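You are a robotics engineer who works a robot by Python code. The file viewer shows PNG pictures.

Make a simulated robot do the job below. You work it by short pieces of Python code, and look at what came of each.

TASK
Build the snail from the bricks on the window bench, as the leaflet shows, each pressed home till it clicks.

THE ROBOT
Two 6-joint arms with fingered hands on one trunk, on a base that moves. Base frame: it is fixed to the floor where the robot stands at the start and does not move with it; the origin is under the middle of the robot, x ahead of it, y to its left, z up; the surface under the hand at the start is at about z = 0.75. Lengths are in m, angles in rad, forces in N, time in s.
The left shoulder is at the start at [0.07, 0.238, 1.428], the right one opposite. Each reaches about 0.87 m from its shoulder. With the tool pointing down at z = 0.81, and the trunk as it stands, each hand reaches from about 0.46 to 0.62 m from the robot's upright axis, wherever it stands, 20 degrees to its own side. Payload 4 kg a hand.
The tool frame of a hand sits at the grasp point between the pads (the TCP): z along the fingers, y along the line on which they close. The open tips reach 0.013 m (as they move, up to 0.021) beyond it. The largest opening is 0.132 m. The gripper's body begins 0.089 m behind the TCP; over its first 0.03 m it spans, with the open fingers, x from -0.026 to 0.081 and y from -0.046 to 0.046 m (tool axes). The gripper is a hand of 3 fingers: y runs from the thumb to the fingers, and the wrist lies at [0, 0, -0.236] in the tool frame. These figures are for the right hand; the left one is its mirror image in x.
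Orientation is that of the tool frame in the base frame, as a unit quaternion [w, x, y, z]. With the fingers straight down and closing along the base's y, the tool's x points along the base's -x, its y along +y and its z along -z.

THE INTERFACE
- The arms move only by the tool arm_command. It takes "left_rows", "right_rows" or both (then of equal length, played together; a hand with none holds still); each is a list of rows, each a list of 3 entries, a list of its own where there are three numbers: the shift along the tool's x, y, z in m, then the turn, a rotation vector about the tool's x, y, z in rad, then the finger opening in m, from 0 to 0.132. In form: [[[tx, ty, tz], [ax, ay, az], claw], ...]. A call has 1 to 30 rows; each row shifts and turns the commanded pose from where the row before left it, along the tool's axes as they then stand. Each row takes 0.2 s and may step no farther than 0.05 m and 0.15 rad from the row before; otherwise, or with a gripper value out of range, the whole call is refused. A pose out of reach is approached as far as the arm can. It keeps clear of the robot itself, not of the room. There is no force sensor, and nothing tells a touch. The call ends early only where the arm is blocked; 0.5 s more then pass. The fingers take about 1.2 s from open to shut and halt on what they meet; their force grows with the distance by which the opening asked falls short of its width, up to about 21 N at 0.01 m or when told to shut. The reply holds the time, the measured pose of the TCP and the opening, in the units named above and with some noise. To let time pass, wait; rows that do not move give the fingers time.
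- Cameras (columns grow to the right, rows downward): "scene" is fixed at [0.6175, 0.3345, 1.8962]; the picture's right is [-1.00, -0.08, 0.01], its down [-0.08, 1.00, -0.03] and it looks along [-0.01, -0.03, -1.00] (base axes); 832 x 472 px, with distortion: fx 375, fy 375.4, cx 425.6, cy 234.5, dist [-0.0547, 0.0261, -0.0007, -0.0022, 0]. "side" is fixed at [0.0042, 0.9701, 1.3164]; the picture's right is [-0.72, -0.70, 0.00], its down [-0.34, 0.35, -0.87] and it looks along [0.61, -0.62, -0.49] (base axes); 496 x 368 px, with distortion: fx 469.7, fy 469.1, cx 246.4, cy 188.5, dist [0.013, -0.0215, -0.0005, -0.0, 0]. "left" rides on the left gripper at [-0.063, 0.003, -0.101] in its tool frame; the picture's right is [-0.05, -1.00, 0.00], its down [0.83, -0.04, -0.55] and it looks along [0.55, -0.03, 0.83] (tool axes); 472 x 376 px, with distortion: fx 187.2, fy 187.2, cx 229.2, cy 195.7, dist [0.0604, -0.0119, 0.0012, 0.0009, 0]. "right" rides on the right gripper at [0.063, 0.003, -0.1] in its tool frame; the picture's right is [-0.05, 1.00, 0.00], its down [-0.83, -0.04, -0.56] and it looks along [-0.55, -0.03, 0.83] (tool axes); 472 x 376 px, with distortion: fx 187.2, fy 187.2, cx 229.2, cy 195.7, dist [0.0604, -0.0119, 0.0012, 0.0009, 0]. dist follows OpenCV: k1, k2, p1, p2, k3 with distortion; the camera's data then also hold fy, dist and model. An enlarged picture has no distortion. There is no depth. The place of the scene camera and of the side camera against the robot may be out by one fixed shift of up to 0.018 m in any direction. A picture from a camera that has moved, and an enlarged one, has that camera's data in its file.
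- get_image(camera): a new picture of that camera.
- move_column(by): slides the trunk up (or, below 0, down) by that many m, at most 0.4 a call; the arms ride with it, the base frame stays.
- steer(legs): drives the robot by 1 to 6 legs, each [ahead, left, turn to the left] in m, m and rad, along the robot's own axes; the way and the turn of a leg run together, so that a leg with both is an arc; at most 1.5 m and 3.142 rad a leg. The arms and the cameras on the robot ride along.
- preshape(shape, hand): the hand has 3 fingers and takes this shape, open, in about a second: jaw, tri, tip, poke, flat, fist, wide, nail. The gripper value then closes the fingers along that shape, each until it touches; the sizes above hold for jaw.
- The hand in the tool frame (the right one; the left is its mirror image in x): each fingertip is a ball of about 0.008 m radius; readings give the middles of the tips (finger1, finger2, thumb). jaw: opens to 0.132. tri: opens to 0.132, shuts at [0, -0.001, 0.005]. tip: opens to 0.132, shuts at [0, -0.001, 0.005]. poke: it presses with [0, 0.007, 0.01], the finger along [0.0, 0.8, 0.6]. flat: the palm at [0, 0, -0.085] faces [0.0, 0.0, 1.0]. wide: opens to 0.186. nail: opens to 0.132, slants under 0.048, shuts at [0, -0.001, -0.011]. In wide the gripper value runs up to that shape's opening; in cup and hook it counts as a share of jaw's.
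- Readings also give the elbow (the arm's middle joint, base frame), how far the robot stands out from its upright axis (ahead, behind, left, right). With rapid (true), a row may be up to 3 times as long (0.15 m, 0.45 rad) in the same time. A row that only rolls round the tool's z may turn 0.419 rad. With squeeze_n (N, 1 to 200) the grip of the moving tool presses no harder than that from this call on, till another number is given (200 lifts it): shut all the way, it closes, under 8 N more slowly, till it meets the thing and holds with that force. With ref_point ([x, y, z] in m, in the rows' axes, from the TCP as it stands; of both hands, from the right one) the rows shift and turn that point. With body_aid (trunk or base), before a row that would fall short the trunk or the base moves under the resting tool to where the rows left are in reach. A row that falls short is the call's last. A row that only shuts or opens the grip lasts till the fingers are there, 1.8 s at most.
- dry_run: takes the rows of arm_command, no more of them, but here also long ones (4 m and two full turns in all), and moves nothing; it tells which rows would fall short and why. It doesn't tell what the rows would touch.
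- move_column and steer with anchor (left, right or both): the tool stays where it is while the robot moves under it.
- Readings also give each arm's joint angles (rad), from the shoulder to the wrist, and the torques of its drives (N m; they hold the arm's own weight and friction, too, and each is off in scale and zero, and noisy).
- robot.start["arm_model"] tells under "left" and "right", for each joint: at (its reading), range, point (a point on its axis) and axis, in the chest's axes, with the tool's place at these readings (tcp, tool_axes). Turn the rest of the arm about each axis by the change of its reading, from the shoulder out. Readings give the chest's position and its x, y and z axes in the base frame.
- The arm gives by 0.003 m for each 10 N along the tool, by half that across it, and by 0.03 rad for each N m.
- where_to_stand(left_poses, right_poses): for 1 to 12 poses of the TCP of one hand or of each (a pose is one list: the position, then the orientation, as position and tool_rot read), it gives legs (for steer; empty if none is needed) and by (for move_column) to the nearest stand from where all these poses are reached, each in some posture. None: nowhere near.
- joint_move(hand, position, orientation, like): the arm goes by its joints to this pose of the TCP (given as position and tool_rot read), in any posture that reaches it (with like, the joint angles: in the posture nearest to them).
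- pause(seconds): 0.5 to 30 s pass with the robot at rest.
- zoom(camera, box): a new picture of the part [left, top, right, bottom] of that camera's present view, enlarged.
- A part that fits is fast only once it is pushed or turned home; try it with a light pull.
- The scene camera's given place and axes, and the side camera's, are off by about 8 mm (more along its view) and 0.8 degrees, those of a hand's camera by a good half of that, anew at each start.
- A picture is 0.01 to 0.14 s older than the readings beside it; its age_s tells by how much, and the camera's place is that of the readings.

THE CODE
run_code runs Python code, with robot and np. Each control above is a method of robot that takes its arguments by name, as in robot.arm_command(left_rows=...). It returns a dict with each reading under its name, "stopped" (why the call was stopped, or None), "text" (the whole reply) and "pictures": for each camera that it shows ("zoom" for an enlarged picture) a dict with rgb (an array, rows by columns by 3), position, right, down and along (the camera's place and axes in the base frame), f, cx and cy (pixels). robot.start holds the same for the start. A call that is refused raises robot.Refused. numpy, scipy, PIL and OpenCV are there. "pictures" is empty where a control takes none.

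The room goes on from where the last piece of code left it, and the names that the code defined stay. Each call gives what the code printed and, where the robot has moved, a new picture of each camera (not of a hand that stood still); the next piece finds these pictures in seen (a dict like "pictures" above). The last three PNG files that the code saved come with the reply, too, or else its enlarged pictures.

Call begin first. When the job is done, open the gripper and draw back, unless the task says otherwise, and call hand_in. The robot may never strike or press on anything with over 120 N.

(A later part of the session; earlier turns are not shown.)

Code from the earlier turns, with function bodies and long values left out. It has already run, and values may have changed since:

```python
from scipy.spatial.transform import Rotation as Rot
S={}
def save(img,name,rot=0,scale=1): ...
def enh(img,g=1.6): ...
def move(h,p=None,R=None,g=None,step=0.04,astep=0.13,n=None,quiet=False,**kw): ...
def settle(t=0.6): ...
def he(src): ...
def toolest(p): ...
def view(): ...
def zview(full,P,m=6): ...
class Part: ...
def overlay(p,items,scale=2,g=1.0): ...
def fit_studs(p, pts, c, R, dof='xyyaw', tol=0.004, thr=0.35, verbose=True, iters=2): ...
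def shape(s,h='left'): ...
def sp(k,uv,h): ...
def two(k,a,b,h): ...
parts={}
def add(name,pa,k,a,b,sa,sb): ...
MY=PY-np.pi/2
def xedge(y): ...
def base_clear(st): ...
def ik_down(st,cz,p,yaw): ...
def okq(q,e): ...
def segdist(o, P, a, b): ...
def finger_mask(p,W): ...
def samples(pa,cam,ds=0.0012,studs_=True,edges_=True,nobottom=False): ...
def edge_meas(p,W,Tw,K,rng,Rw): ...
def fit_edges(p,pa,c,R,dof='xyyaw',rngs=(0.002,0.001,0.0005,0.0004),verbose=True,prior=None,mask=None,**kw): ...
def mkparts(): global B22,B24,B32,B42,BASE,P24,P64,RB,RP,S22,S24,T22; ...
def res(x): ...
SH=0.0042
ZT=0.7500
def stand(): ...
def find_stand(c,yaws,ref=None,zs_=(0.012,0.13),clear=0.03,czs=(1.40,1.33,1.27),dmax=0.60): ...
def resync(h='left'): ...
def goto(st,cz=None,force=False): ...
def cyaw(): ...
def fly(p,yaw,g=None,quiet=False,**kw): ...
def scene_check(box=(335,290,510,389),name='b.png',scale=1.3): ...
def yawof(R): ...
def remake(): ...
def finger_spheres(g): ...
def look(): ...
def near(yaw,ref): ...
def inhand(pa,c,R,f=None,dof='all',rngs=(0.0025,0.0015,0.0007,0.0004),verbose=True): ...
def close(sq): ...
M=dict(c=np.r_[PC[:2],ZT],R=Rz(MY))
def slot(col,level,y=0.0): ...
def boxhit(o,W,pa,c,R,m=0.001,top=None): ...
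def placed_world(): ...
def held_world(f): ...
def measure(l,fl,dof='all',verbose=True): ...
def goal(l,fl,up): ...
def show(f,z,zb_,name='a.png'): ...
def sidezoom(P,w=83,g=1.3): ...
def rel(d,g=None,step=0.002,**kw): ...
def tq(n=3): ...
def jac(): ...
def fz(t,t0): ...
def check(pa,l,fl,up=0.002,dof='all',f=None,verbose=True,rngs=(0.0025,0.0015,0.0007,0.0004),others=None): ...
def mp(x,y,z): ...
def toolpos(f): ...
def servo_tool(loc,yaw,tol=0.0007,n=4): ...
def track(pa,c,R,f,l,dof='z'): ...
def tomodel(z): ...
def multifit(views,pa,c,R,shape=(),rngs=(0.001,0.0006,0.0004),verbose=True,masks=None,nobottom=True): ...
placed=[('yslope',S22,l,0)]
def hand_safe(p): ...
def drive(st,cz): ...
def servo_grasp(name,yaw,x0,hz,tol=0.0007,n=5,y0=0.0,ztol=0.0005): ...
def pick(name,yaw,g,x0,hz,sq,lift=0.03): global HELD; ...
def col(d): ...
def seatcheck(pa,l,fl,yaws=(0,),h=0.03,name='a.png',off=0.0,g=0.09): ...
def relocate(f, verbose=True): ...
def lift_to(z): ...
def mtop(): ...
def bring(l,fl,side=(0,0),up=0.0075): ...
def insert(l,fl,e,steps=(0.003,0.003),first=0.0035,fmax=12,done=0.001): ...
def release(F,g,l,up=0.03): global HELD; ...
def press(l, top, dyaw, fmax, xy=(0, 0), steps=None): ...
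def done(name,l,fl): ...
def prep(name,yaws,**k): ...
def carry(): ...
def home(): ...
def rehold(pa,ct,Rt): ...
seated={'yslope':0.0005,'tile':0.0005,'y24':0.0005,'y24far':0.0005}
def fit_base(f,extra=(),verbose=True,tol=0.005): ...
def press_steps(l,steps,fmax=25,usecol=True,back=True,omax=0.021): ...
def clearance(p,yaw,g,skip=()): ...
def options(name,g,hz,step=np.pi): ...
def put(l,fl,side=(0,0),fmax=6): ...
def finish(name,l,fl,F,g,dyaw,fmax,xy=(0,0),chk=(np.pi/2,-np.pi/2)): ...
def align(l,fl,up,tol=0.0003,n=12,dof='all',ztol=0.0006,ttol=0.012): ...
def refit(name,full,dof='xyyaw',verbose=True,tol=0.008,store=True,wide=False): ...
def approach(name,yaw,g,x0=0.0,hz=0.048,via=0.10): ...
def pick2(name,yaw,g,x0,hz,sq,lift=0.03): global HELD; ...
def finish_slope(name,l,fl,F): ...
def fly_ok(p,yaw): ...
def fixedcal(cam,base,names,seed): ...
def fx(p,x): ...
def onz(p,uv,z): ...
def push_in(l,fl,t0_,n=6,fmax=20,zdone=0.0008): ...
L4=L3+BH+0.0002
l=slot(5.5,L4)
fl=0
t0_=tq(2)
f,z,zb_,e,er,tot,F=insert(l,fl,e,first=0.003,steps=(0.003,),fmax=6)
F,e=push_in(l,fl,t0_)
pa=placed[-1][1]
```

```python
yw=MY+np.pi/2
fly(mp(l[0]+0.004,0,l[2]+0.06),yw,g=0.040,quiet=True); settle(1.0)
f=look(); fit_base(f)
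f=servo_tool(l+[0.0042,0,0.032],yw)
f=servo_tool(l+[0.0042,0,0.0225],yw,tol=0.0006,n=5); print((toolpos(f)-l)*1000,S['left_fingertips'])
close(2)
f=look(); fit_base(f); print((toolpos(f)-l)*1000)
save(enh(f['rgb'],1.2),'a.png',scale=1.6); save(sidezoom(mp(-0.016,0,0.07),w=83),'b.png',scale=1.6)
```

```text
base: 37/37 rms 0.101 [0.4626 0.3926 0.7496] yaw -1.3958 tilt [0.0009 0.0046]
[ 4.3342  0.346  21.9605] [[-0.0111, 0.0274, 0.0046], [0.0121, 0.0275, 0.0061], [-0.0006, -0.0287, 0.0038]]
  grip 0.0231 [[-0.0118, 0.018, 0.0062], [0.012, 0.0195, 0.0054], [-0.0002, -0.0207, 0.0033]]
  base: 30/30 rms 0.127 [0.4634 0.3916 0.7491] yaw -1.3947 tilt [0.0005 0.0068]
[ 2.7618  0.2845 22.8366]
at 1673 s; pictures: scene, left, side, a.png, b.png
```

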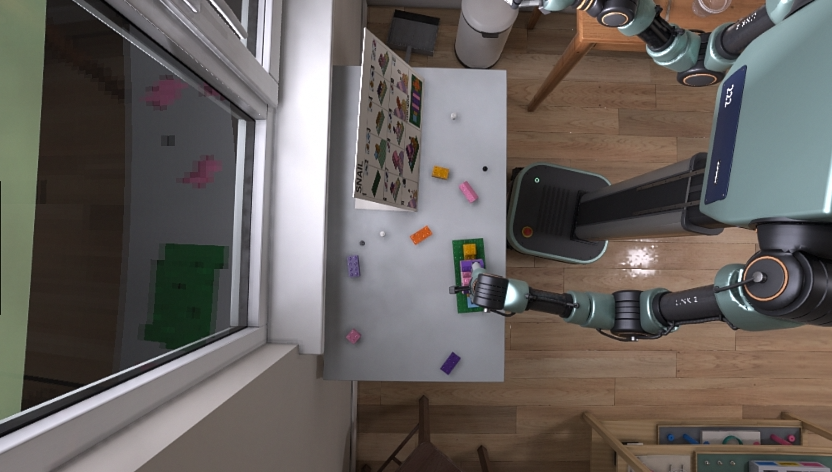

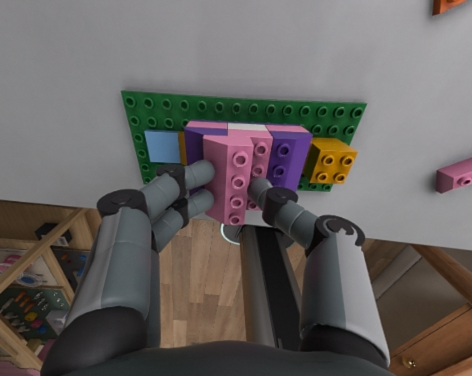

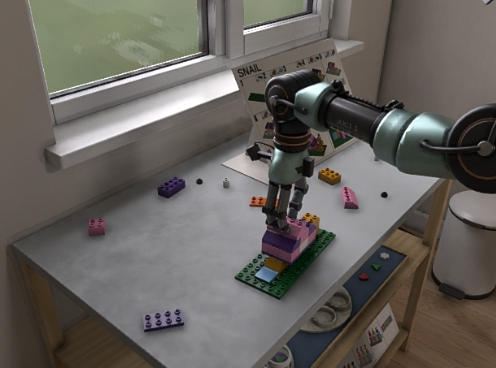

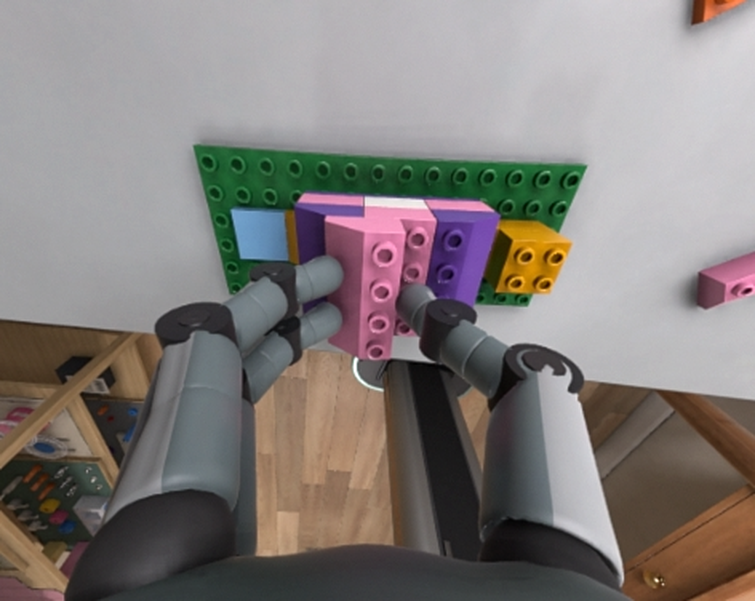

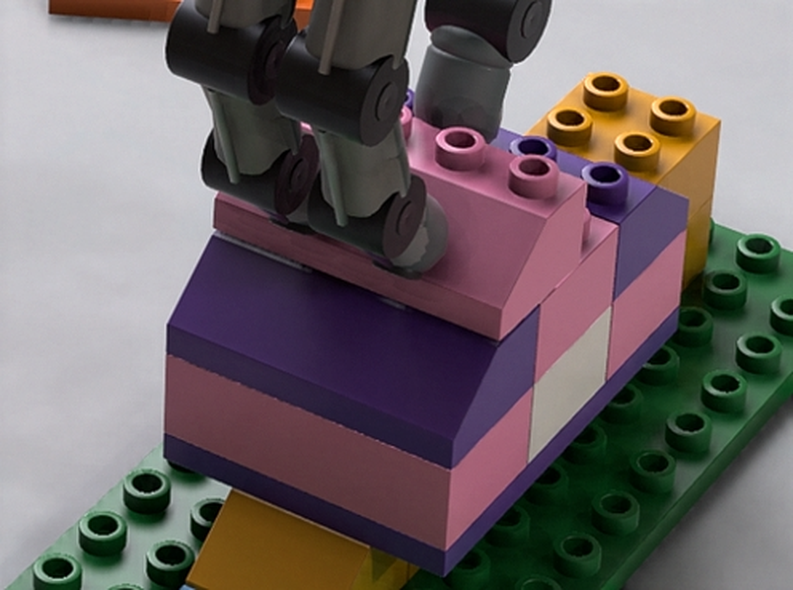

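```python
t0_=tq(2); tot=0
for sq in (3,5,7,8,8):
    move('left',g=0.0,squeeze_n=sq,quiet=True)
    col(-0.003); tot+=0.003; f=look(); fit_base(f,verbose=False); F=fz(tq(2),t0_)
    print('down',tot,np.round((toolpos(f)-l)*1000,1),'F~%.1f'%F,S['left_grip_width'],S['left_fingertips'],M['c'])
    if F>14 or S['left_grip_width']>0.029: break
save(sidezoom(mp(-0.016,0,0.07),w=83),'b.png',scale=1.6)
```

```text
down 0.003 [ 2.3  0.3 21.8] F~2.9 0.0238 [[-0.0118, 0.018, 0.0062], [0.0127, 0.0173, 0.0052], [-0.0002, -0.0207, 0.0033]] [0.4629 0.3909 0.7492]
down 0.006 [ 2.3  0.3 21.3] F~6.0 0.0231 [[-0.0116, 0.0181, 0.0037], [0.0127, 0.0173, 0.0052], [0.0002, -0.0204, 0.0038]] [0.4627 0.3905 0.7496]
down 0.009000000000000001 [ 2.2  0.3 21. ] F~9.2 0.0237 [[-0.0116, 0.0181, 0.0037], [0.0127, 0.0173, 0.0052], [0.0002, -0.0204, 0.0038]] [0.4624 0.3906 0.7496]
down 0.012 [ 1.8  0.3 20.5] F~12.1 0.0241 [[-0.012, 0.0179, 0.0037], [0.0122, 0.0183, 0.0039], [0.0002, -0.0204, 0.0038]] [0.4624 0.3907 0.75  ]
down 0.015 [ 1.8  0.8 18.6] F~14.1 0.0252 [[-0.0123, 0.0184, 0.0031], [0.0124, 0.0193, 0.0053], [-0.0002, -0.0206, 0.0037]] [0.463  0.391  0.7492]
at 1687 s; pictures: scene, right, left, side, b.png
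```

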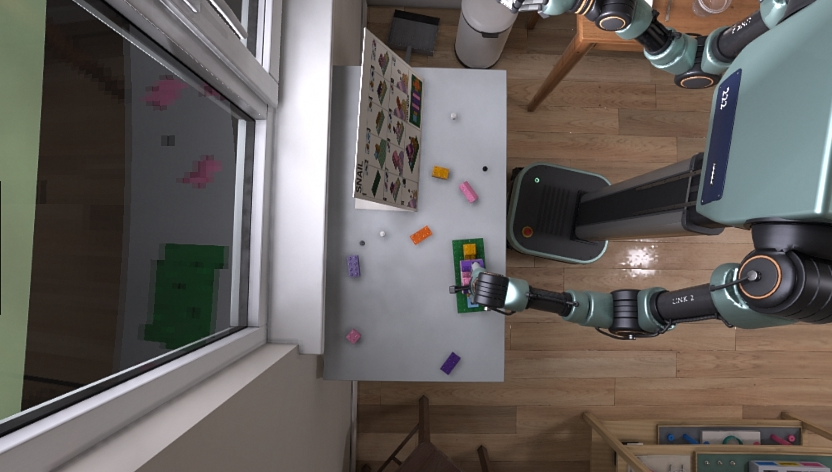

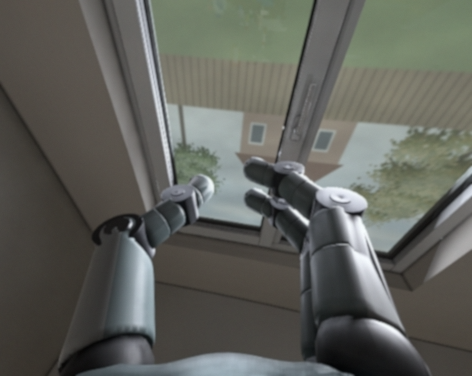

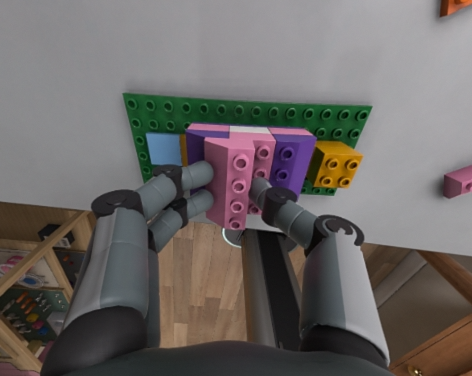

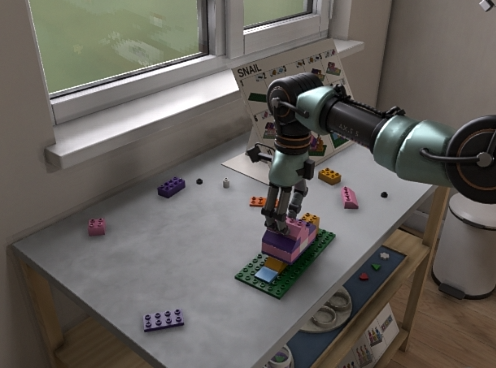

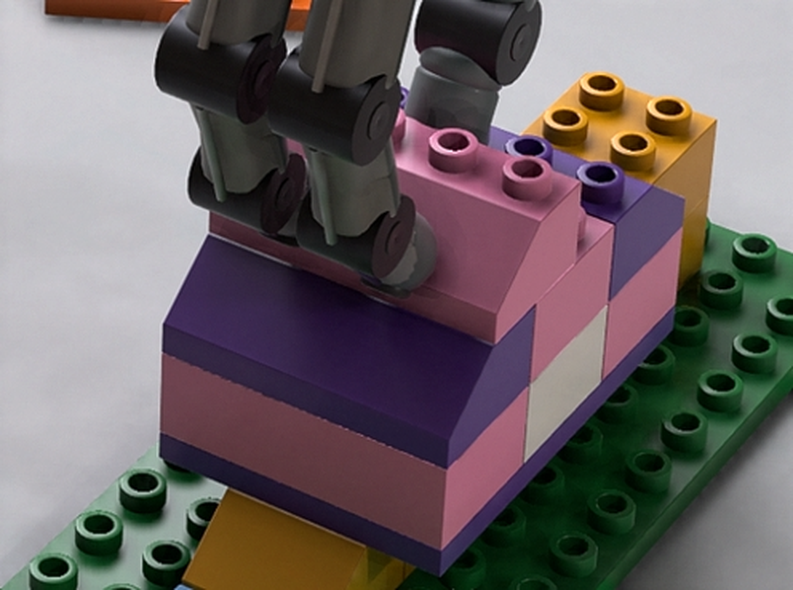

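```python
col(0.005); move('left',g=0.0,squeeze_n=2,quiet=True); col(0.005)
move('left',g=0.040,quiet=True); settle(0.5); col(0.005); look(); rel([0,0,0.035],step=0.012); f=look(); fit_base(f)
mv=seatcheck(pa,l,fl,(np.pi/2,-np.pi/2),h=0.042,off=0.015)
lift_to(ZT+mtop()+0.06); save(sidezoom(mp(-0.016,0,0.06),w=83),'b.png',scale=1.6)
```

```text
base: 36/36 rms 0.106 [0.4631 0.3904 0.7492] yaw -1.3938 tilt [0.0015 0.0028]
  seat: offset mm [-0.   -0.    0.11] rot [ 0.0125 -0.0081 -0.    ] inl 0.87
  seat: offset mm [-0.  -0.  -0.1] rot [-0.0068 -0.0143 -0.    ] inl 0.94
  multi [ 0.04 -0.04  0.06] [-0.0022 -0.0136 -0.002 ] 0.077
at 1702 s; pictures: scene, right, left, side, a.png, b.png
```

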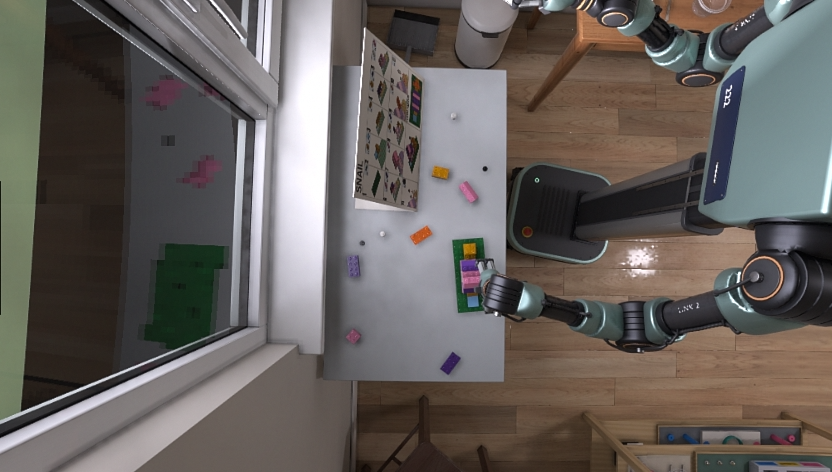

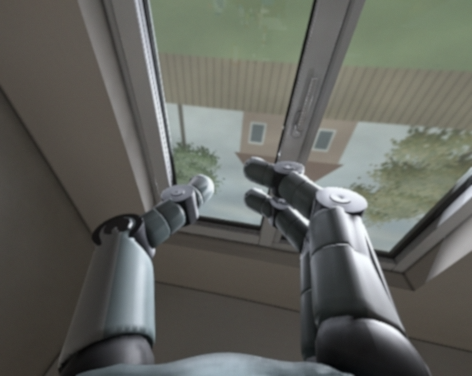

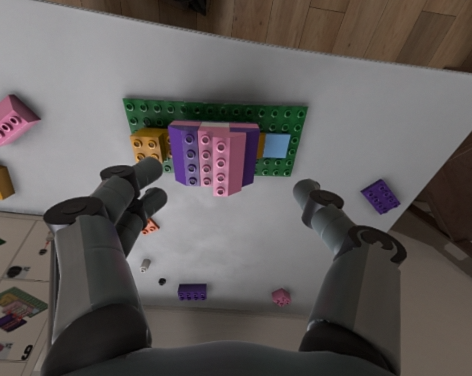

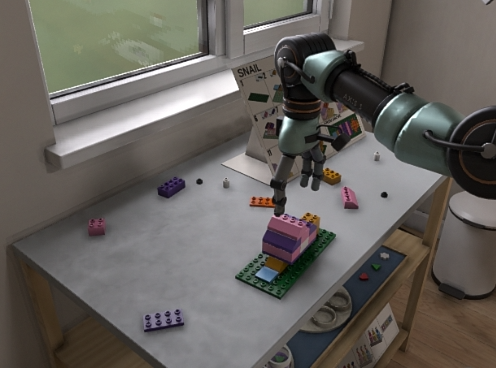

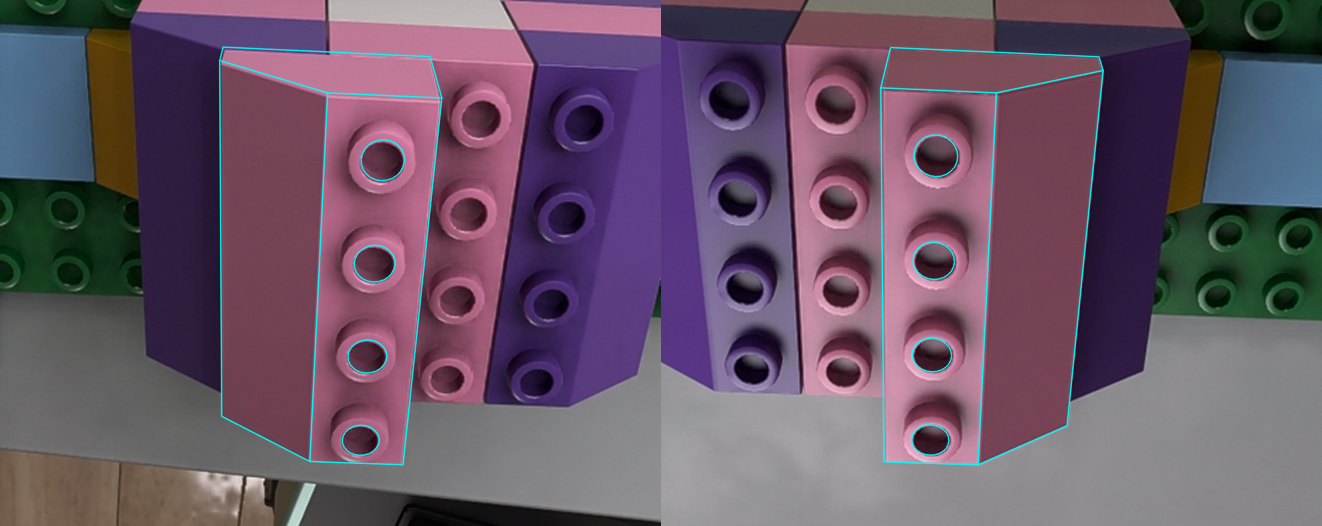

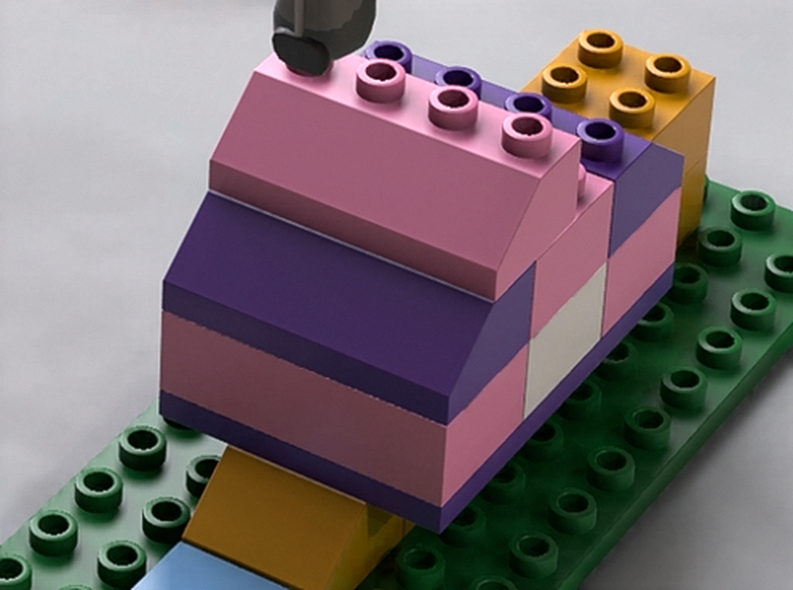

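```python
press(l,pa.h+SH+0.001,np.pi/2,17,xy=(0.0065,0),steps=[0.010,0.005]+[0.004]*8)
mv=seatcheck(pa,l,fl,(np.pi/2,-np.pi/2),h=0.042,off=0.015)
lift_to(ZT+mtop()+0.06); save(sidezoom(mp(-0.016,0,0.06),w=83),'b.png',scale=1.6)
```

```text
press from [ 7.3  0.  42.1]
  down 10 tool [ 7.2  0.3 35.7] F~6.0 tipz [4.4, 4.4, 1.5] 
  down 15 tool [ 7.2  0.4 35.5] F~10.9 tipz [2.3, 3.2, 1.5] 
  down 19 tool [ 7.4  0.5 35. ] F~16.3 tipz [2.3, 2.5, 1.2] 
  down 23 tool [ 7.9  0.6 34.4] F~21.8 tipz [2.3, 2.2, 1.8] 
  seat: offset mm [ 0.    0.   -0.01] rot [0.0123 0.0038 0.    ] inl 0.86
  seat: offset mm [-0.    0.   -0.22] rot [-0.0074 -0.0012 -0.    ] inl 0.94
  multi [ 0.01 -0.04 -0.06] [-0.003   0.0014 -0.0024] 0.067
at 1759 s; pictures: scene, side, a.png, b.png
```

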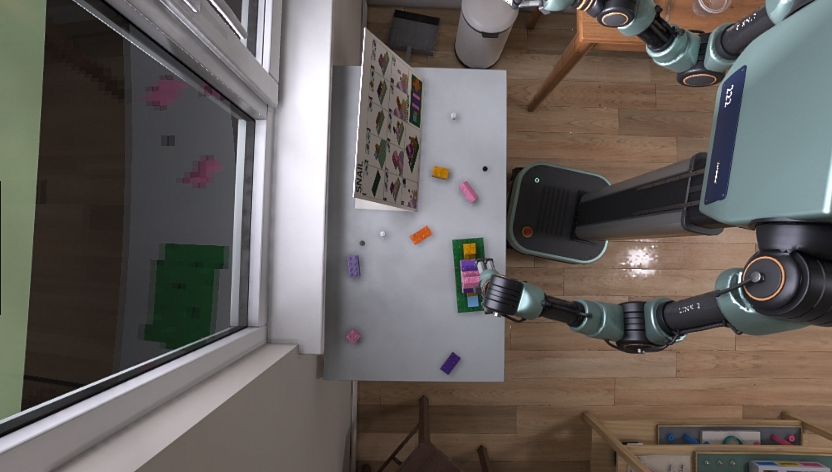

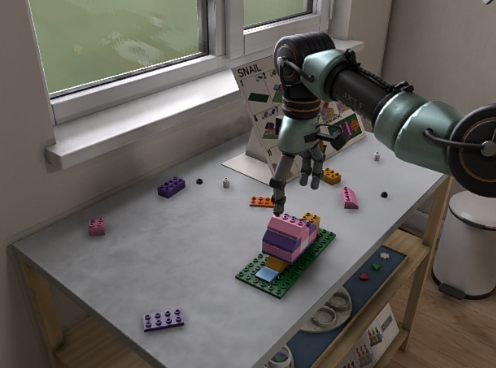

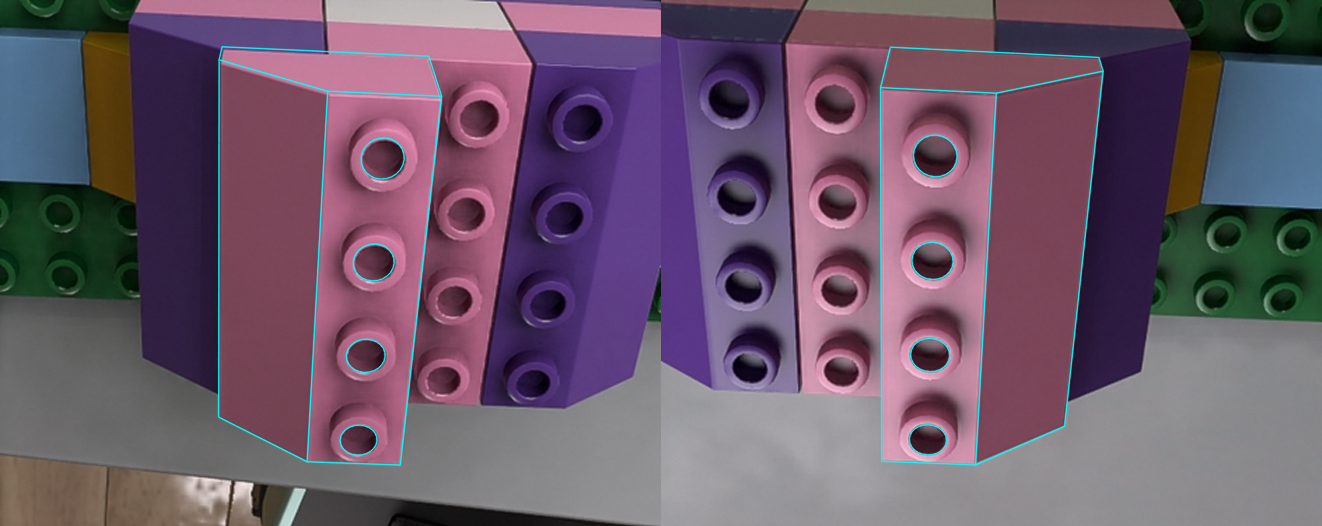

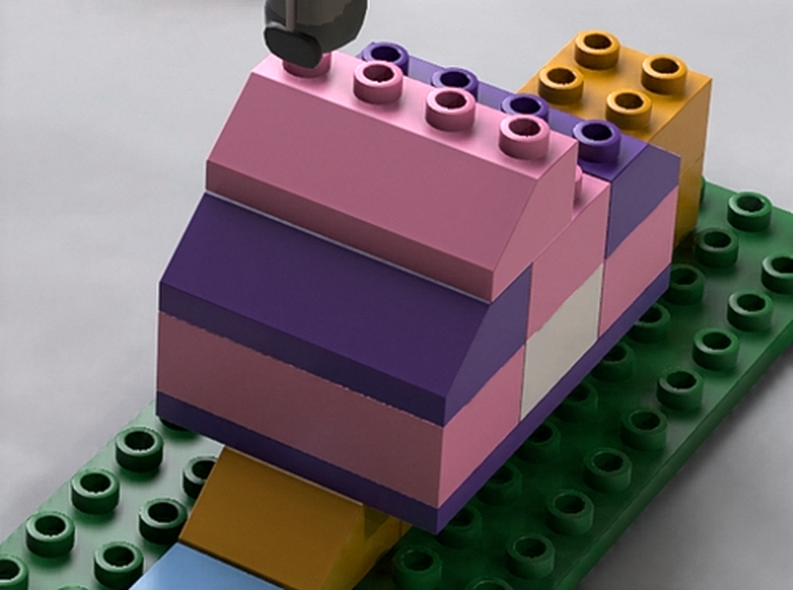

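```python
seated['kslope_a']=0.0
parts['kslope_b']['c']=parts['kslope_b']['c']+[0.003,0.003,0]
yaw=prep('kslope_b',[0.717-np.pi])
yaw=approach('kslope_b',yaw,0.078)
pick2('kslope_b',yaw,0.078,0.0001,0.0146,12)
```

```text
kslope_b (array([ 0.  ,  0.08, -0.3 ]), 1.4, -2.424592653589793, array([ 0.1546, -0.0746,  0.    ,  1.2138, -0.0738, -1.3721, -0.5276]))
stand (-0.0009, 0.0787, -0.301) chest z 1.4023 hand [0.5207 0.275  0.9005] clear 0.096
  kslope_b inl 0.91 [0.493  0.1353 0.7484] yaw 0.7255 shift mm [ 2.  -5.4 -1.8] dyaw 0.008
  kslope_b inl 0.81 [0.4929 0.1367 0.75  ] yaw 0.7260 shift mm [-0.   1.4  0. ] dyaw 0.000
  clearance [(14.8, 'y23'), (57.9, 'br_b')]
  grasp err [ 0.94 -0.32 -3.11] dyaw -0.003 inl 0.93 z 0.7499
  grasp err [ 0.36 -0.03  0.21] dyaw -0.003 inl 0.92 z 0.7496
  grip 0.0581 [[-0.012, 0.0374, 0.0048], [0.0116, 0.0372, 0.0043], [-0.0002, -0.039, 0.0047]]
  in hand: inl 0.95 c(tool mm) [ 0.19 -0.82 14.94] tilt(world) [0.0015 0.0075] yaw-hand 3.1400 z 0.7490
  in hand: inl 0.97 c(tool mm) [ 0.24 -0.79 14.78] tilt(world) [ 0.0155 -0.0028] yaw-hand 3.1395 z 0.7849
  grip 0.0581 [[-0.012, 0.0374, 0.0048], [0.0116, 0.0372, 0.0043], [-0.0002, -0.039, 0.0047]]
at 1778 s; pictures: scene, right, left, side, a.png
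```

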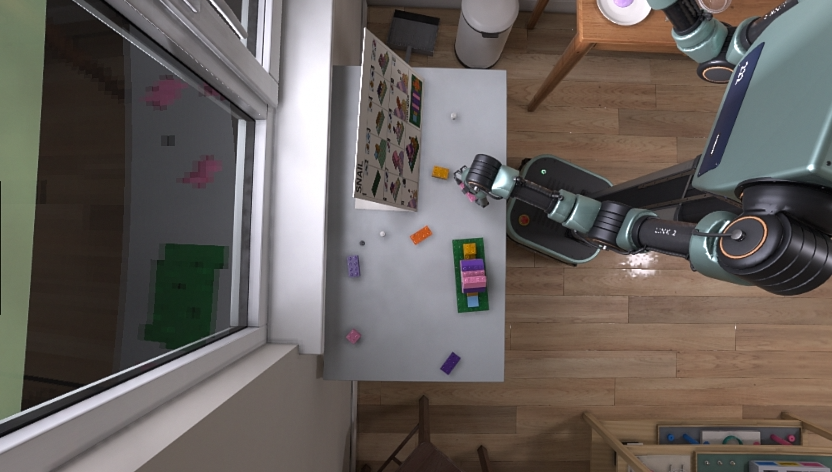

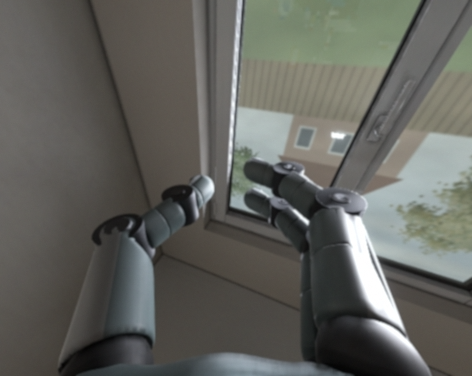

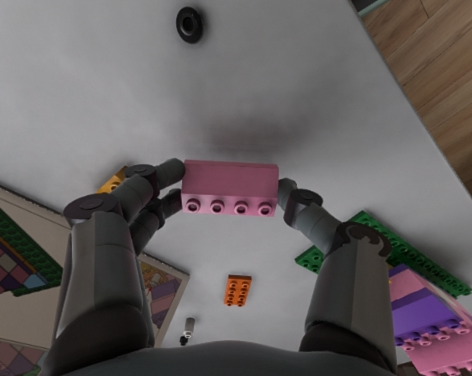

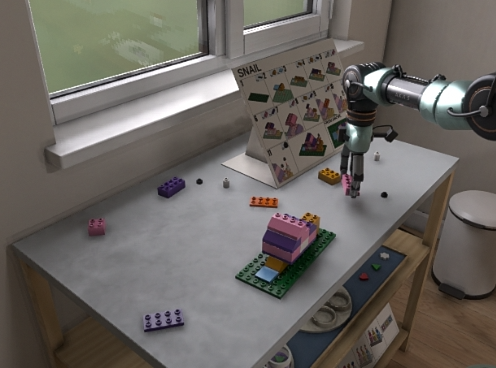

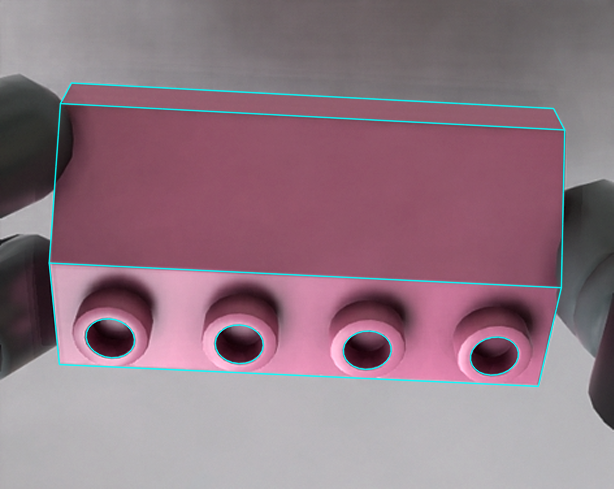

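```python
home()
l=slot(7.5,L4); fl=1
f,z,zb_,e,er=bring(l,fl,side=(0.0025,0)); show(f,z,zb_)
assert np.abs(e[:2]).max()<0.0004
t0_=tq(2)
f,z,zb_,e,er,tot,F=insert(l,fl,e,first=0.003,steps=(0.003,),fmax=6)
show(f,z,zb_); save(sidezoom(mp(*(l+[0,0,0.0])),w=83),'b.png',scale=1.6)
```

```text
stand (0.0033, 0.0964, -0.102) chest z 1.407 hand [0.4701 0.3957 0.8987] clear 0.111
  base: 22/22 rms 0.071 [0.4628 0.3891 0.7502] yaw -1.3945 tilt [0.0022 0.0015]
  part vs slot mm [ 2.71  0.56 41.32] rot [ 0.0013 -0.0116 -0.0026] inl 0.99 in tool [ 0.22 -0.9  14.92]
  part vs slot mm [ 3.03 -0.76 28.91] rot [ 0.0027 -0.0035 -0.0032] inl 0.96 in tool [ 0.16 -0.89 14.84]
  base: 22/22 rms 0.074 [0.4625 0.3902 0.7505] yaw -1.3941 tilt [0.0035 0.0027]
  part vs slot mm [2.53 0.3  8.16] rot [-0.0017 -0.0052  0.0069] inl 0.98 in tool [ 0.25 -0.97 15.03]
  part vs slot mm [0.33 0.35 7.15] rot [-0.0012 -0.0044  0.0067] inl 0.98 in tool [ 0.25 -0.97 15.02]
  part vs slot mm [0.5  0.4  7.21] rot [-0.0014 -0.0049  0.0068] inl 0.98 in tool [ 0.24 -0.96 15.01]
  part vs slot mm [ 0.41 -0.69  7.2 ] rot [-0.0008 -0.0047  0.0064] inl 0.97 in tool [ 0.25 -0.96 15.03]
  part vs slot mm [-0.38  0.25  7.21] rot [-0.001  -0.0059  0.0052] inl 0.97 in tool [ 0.21 -0.98 15.03]
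  part vs slot mm [ 0.37 -0.08  8.14] rot [-0.0008 -0.0046  0.006 ] inl 0.96 in tool [ 0.25 -0.98 15.02]
  part vs slot mm [ 0.19 -0.66  7.64] rot [ 0.0003 -0.0042  0.0057] inl 0.97 in tool [ 0.26 -0.97 15.03]
  part vs slot mm [ 0.14 -0.64  7.65] rot [ 0.0001 -0.0041  0.0056] inl 0.97 in tool [ 0.26 -0.97 15.03]
  part vs slot mm [0.19 0.26 7.65] rot [-0.     -0.0045  0.006 ] inl 0.97 in tool [ 0.26 -0.98 15.02]
  part vs slot mm [-0.4   0.26  7.7 ] rot [-0.     -0.0054  0.004 ] inl 0.97 in tool [ 0.21 -0.97 15.02]
  part vs slot mm [-0.42  0.26  7.72] rot [ 0.0001 -0.0051  0.0037] inl 0.97 in tool [ 0.21 -0.98 15.04]
  part vs slot mm [ 0.34 -0.13  7.59] rot [-0.0003 -0.0048  0.0055] inl 0.97 in tool [ 0.25 -0.97 15.03]
  part vs slot mm [ 0.24 -0.15  7.65] rot [-0.0003 -0.0043  0.0054] inl 0.98 in tool [ 0.25 -0.97 15.01]
  part vs slot mm [-0.57 -0.3   3.49] rot [-0.001  -0.0046  0.0045] inl 0.97 in tool [ 0.23 -1.01 15.04]
     F~-0.1 grip 0.058
  part vs slot mm [-0.48 -0.29  2.86] rot [-0.     -0.0035  0.0017] inl 0.98 in tool [ 0.27 -1.22 14.59]
     F~2.3 grip 0.058
at 1807 s; pictures: scene, right, left, side, a.png, b.png
```

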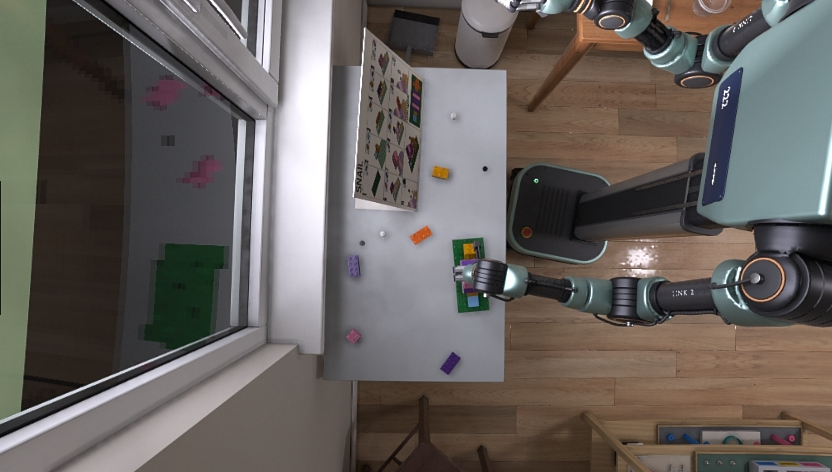

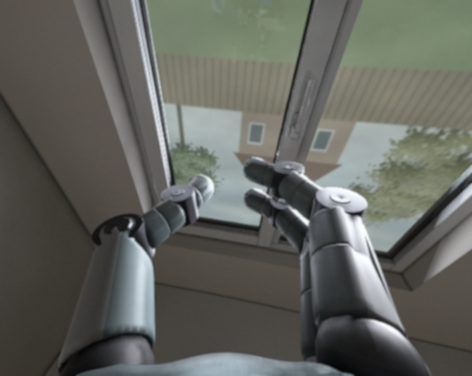

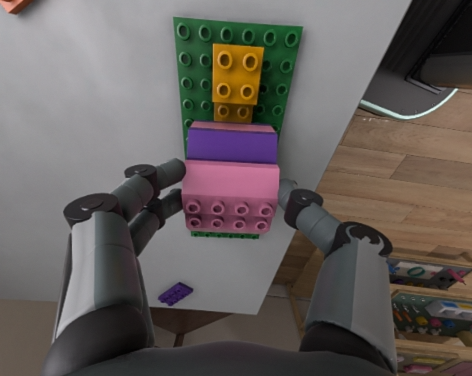

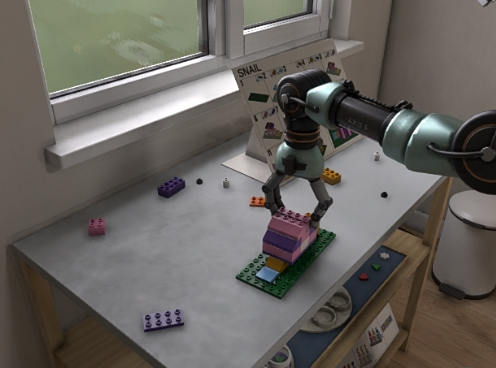

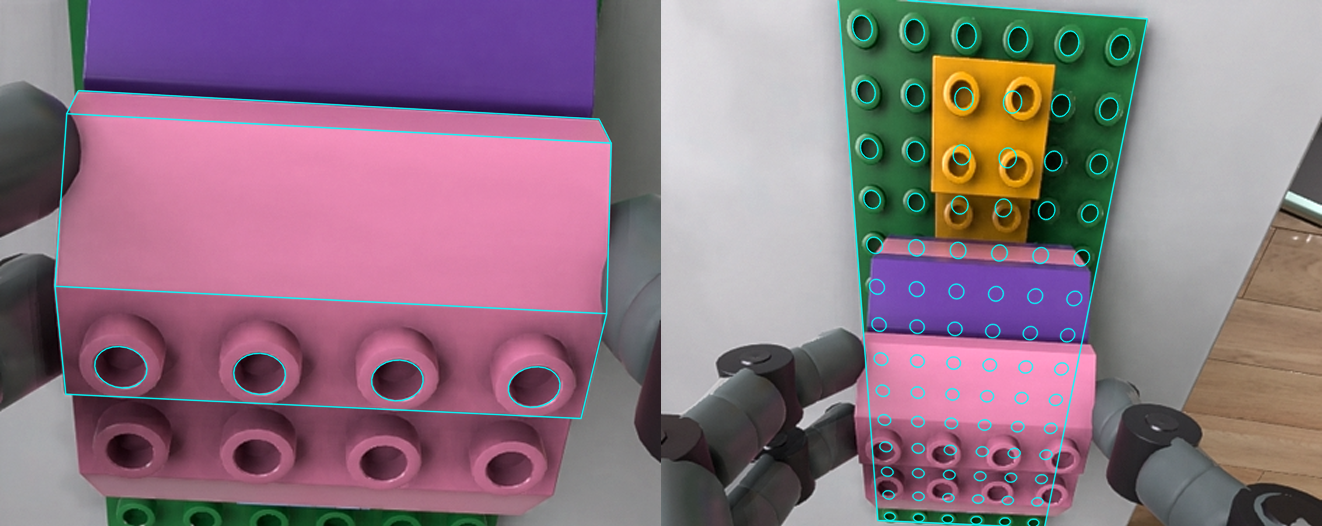

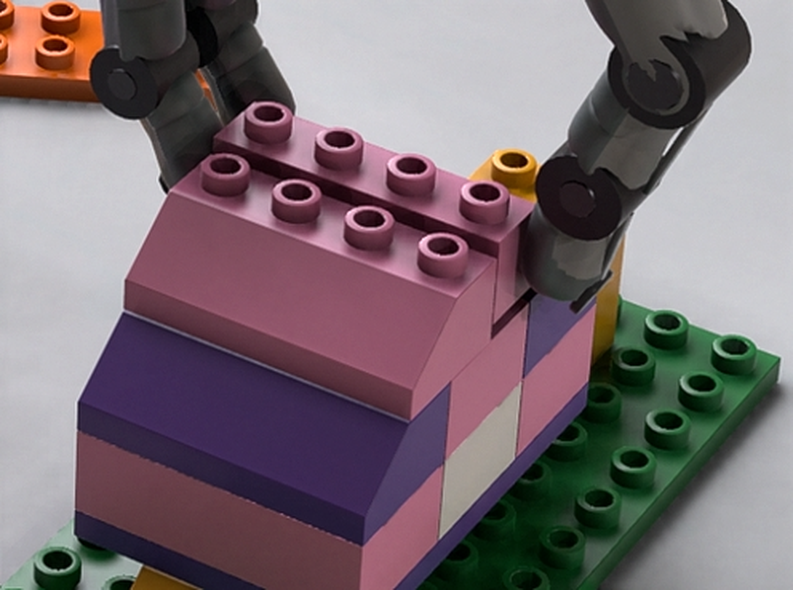

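```python
F,e=push_in(l,fl,t0_,zdone=0.0005,fmax=16)
assert e[2]<0.0009
finish_slope('kslope_b',l,fl,F)
```

```text
part vs slot mm [-0.42 -0.26  2.71] rot [ 0.0014 -0.0073  0.0016] inl 0.97 in tool [ 0.25 -1.26 14.09]
     F~4.4 grip 0.0573
  part vs slot mm [-0.45 -0.28  2.65] rot [ 0.0026 -0.0042  0.0018] inl 0.98 in tool [ 0.29 -1.34 13.69]
     F~7.8 grip 0.0573
  part vs slot mm [-0.4  -0.26  2.54] rot [0.0055 0.0003 0.0015] inl 0.97 in tool [ 0.31 -1.41 13.21]
     F~10.7 grip 0.0573
  part vs slot mm [-0.45 -0.19  0.47] rot [0.0129 0.0097 0.0015] inl 0.92 in tool [ 0.43 -1.46 12.9 ]
     F~11.8 grip 0.0573
  press from [-7.9  0.1 41.9]
  down 10 tool [-7.1  0.3 36.4] F~6.4 tipz [3.8, 2.4, 2.0] 
  down 15 tool [-7.1  0.4 35.7] F~11.9 tipz [3.4, 2.4, 2.0] 
  down 19 tool [-6.7  0.7 35.2] F~18.0 tipz [3.4, 2.4, 1.6] 
  down 23 tool [-6.5  0.6 34.9] F~22.3 tipz [3.4, 2.4, 1.6] 
  seat: offset mm [-0.   -0.    0.08] rot [ 0.0125 -0.0243 -0.    ] inl 0.83
  seat: offset mm [-0.   -0.    0.05] rot [-0.0152 -0.0349 -0.0001] inl 0.79
  multi [-0.21  0.38  0.75] [ 0.0122 -0.0123 -0.0019] 0.082
at 1872 s; pictures: scene, right, left, side, a.png, b.png
```

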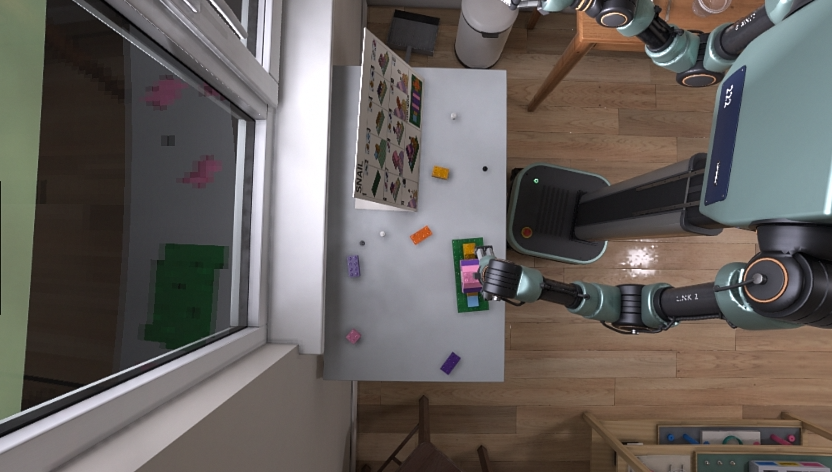

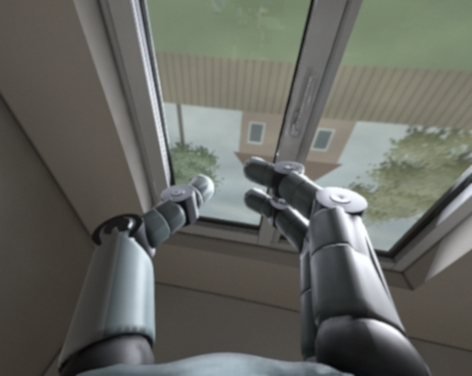

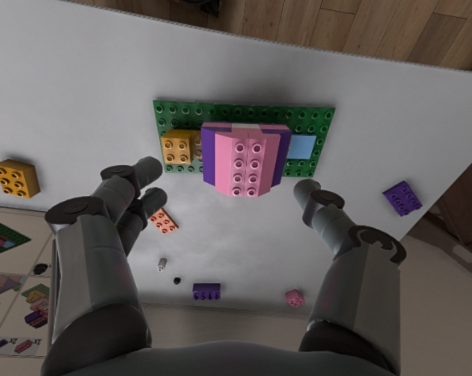

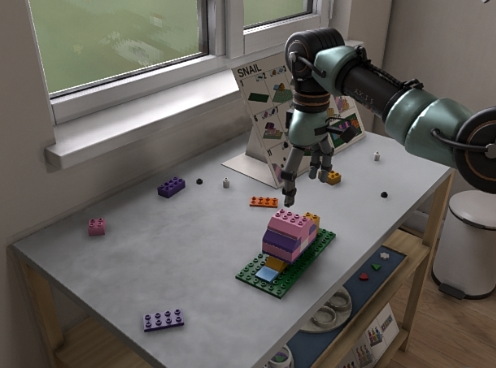

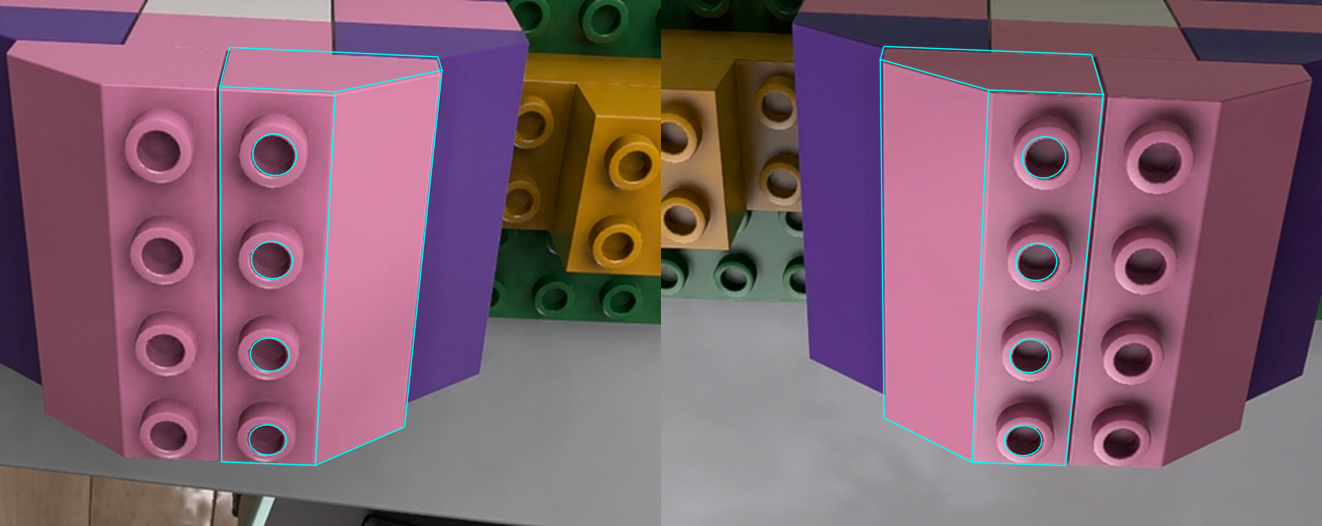

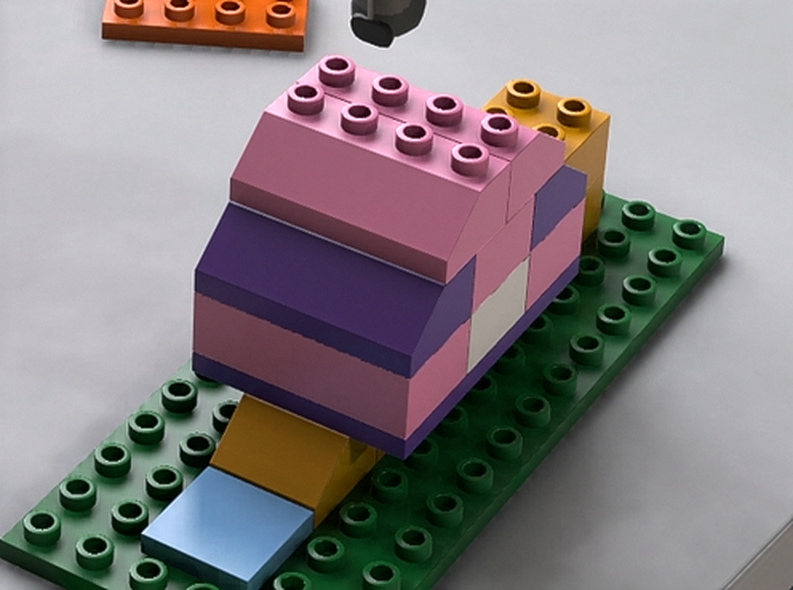

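```python
pa=placed[-1][1]
lr=slot(6.5,L4); yw=near(MY-np.pi/2,cyaw())
fly(mp(0,0,lr[2]+0.06),yw,g=0.062,quiet=True); settle(1.0)
f=look(); fit_base(f)
f=servo_tool(lr+[0,0,0.033],yw)
f=servo_tool(lr+[0,0,0.0235],yw,tol=0.0006,n=5); print((toolpos(f)-lr)*1000,S['left_fingertips'])
close(2)
t0_=tq(2); tot=0
for sq in (2,3,4,5,6,7,7):
    move('left',g=0.0,squeeze_n=sq,quiet=True)
    col(-0.003); tot+=0.003; f=look(); fit_base(f,verbose=False); F=fz(tq(2),t0_)
    print('down %.3f'%tot,np.round((toolpos(f)-lr)*1000,1),'F~%.1f'%F,S['left_grip_width'],M['c'])
    if F>21 or (toolpos(f)-lr)[2]<0.0185: break
save(sidezoom(mp(0,0,0.07),w=83),'b.png',scale=1.6)
```

```text
base: 33/33 rms 0.135 [0.4632 0.3892 0.7493] yaw -1.3914 tilt [0.001  0.0016]
[-0.0491  0.3055 24.0987] [[-0.0117, 0.0383, 0.0044], [0.0116, 0.0386, 0.0053], [0.0008, -0.0397, 0.0044]]
  grip 0.0361 [[-0.012, 0.0267, 0.0053], [0.0126, 0.0277, 0.0055], [-0.0003, -0.0264, 0.004]]
down 0.003 [ 1.1  0.4 24.7] F~3.6 0.0369 [0.463  0.3894 0.7492]
down 0.006 [ 1.3  0.5 24.5] F~6.3 0.0363 [0.4631 0.3894 0.7492]
down 0.009 [ 1.6  0.6 24. ] F~9.3 0.0378 [0.4632 0.3897 0.7496]
down 0.012 [ 1.8  0.7 23.8] F~13.9 0.0378 [0.4632 0.3887 0.7491]
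down 0.015 [ 2.1  0.7 23.6] F~17.6 0.0386 [0.4633 0.3885 0.7495]
down 0.018 [ 2.   0.6 23.5] F~21.5 0.0389 [0.4636 0.389  0.7502]
at 1930 s; pictures: scene, right, left, side, b.png
```

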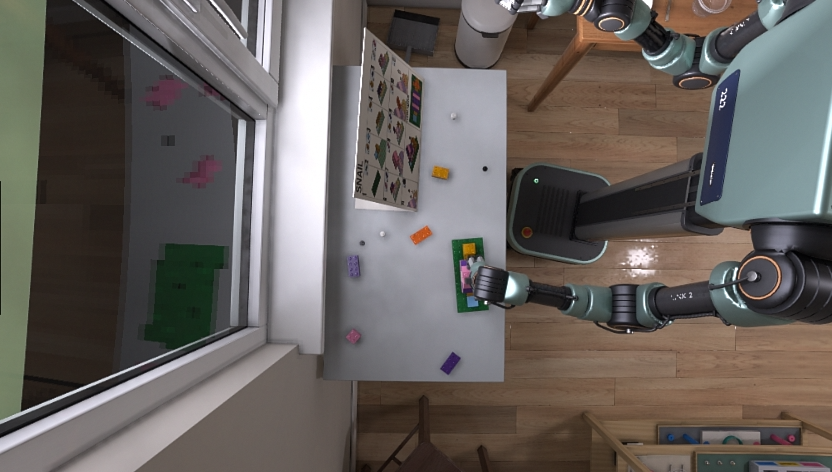

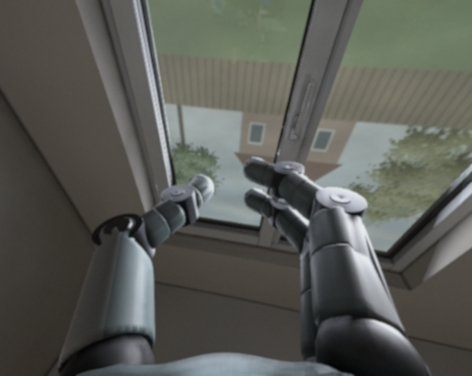

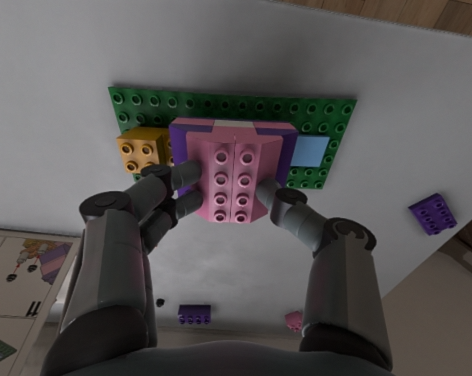

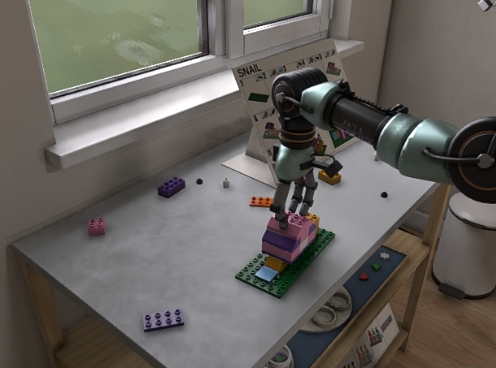

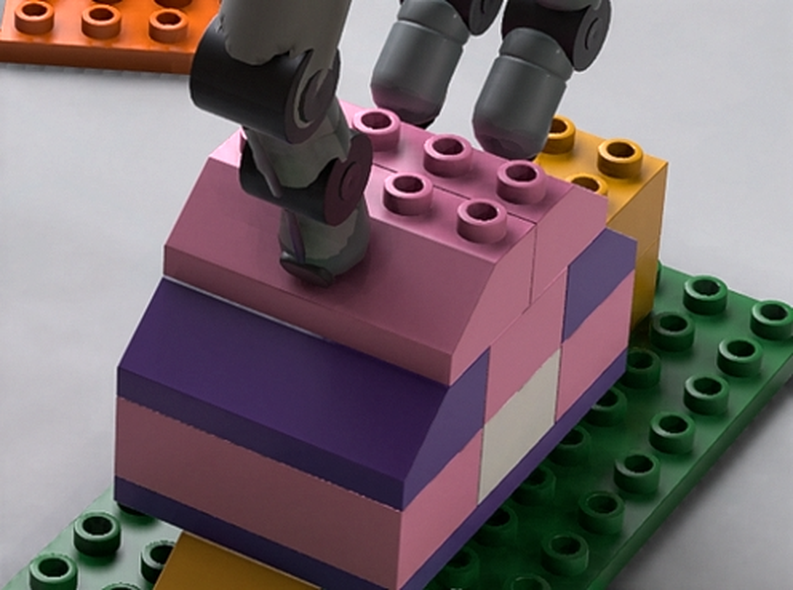

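```python
col(-0.003); tot+=0.003; f=look(); fit_base(f,verbose=False); F=fz(tq(2),t0_)
print('down %.3f'%tot,np.round((toolpos(f)-lr)*1000,1),'F~%.1f'%F,S['left_grip_width'],M['c'])
col(0.008); move('left',g=0.0,squeeze_n=2,quiet=True); col(0.009)
move('left',g=0.056,quiet=True); settle(0.5); col(0.006); look(); rel([0,0,0.035],step=0.012); f=look(); fit_base(f)
mv=seatcheck(pa,l,fl,(-np.pi/2,np.pi/2),h=0.042,off=0.015)
print('a:',np.round(np.r_[(lambda o:np.r_[(o[0]-slot(5.5,L4))*1000,Rot.from_matrix(o[1]).as_rotvec()])(multifit(mv,pa,slot(5.5,L4),np.eye(3)))],3))
fly(mp(0.06,0,l[2]+0.065),MY,quiet=True); f=look(); fit_base(f)
z=zview(f,np.array([mp(0.03,y_,l[2]+z_) for y_ in(-0.036,0.036) for z_ in(-0.022,0.02)])); save(enh(z['rgb'],1.2),'b.png',scale=1.7)
```

```text
down 0.021 [ 2.2  0.7 22.9] F~25.2 0.0402 [0.4645 0.3888 0.7488]
  base: 34/34 rms 0.128 [0.465  0.389  0.7494] yaw -1.3919 tilt [0.0006 0.0011]
  seat: offset mm [-0.    0.    0.07] rot [-0.0141 -0.036  -0.    ] inl 0.82
  seat: offset mm [-0.   -0.    0.09] rot [ 0.0121 -0.027  -0.    ] inl 0.83
  multi [-0.21  0.15  0.45] [ 0.0085 -0.0153 -0.002 ] 0.092
a: [-0.135  0.089  0.045  0.003 -0.001 -0.003]
  base: 23/23 rms 0.138 [0.4648 0.3896 0.749 ] yaw -1.3932 tilt [0.0048 0.0006]
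at 1960 s; pictures: scene, right, left, side, a.png, b.png
```

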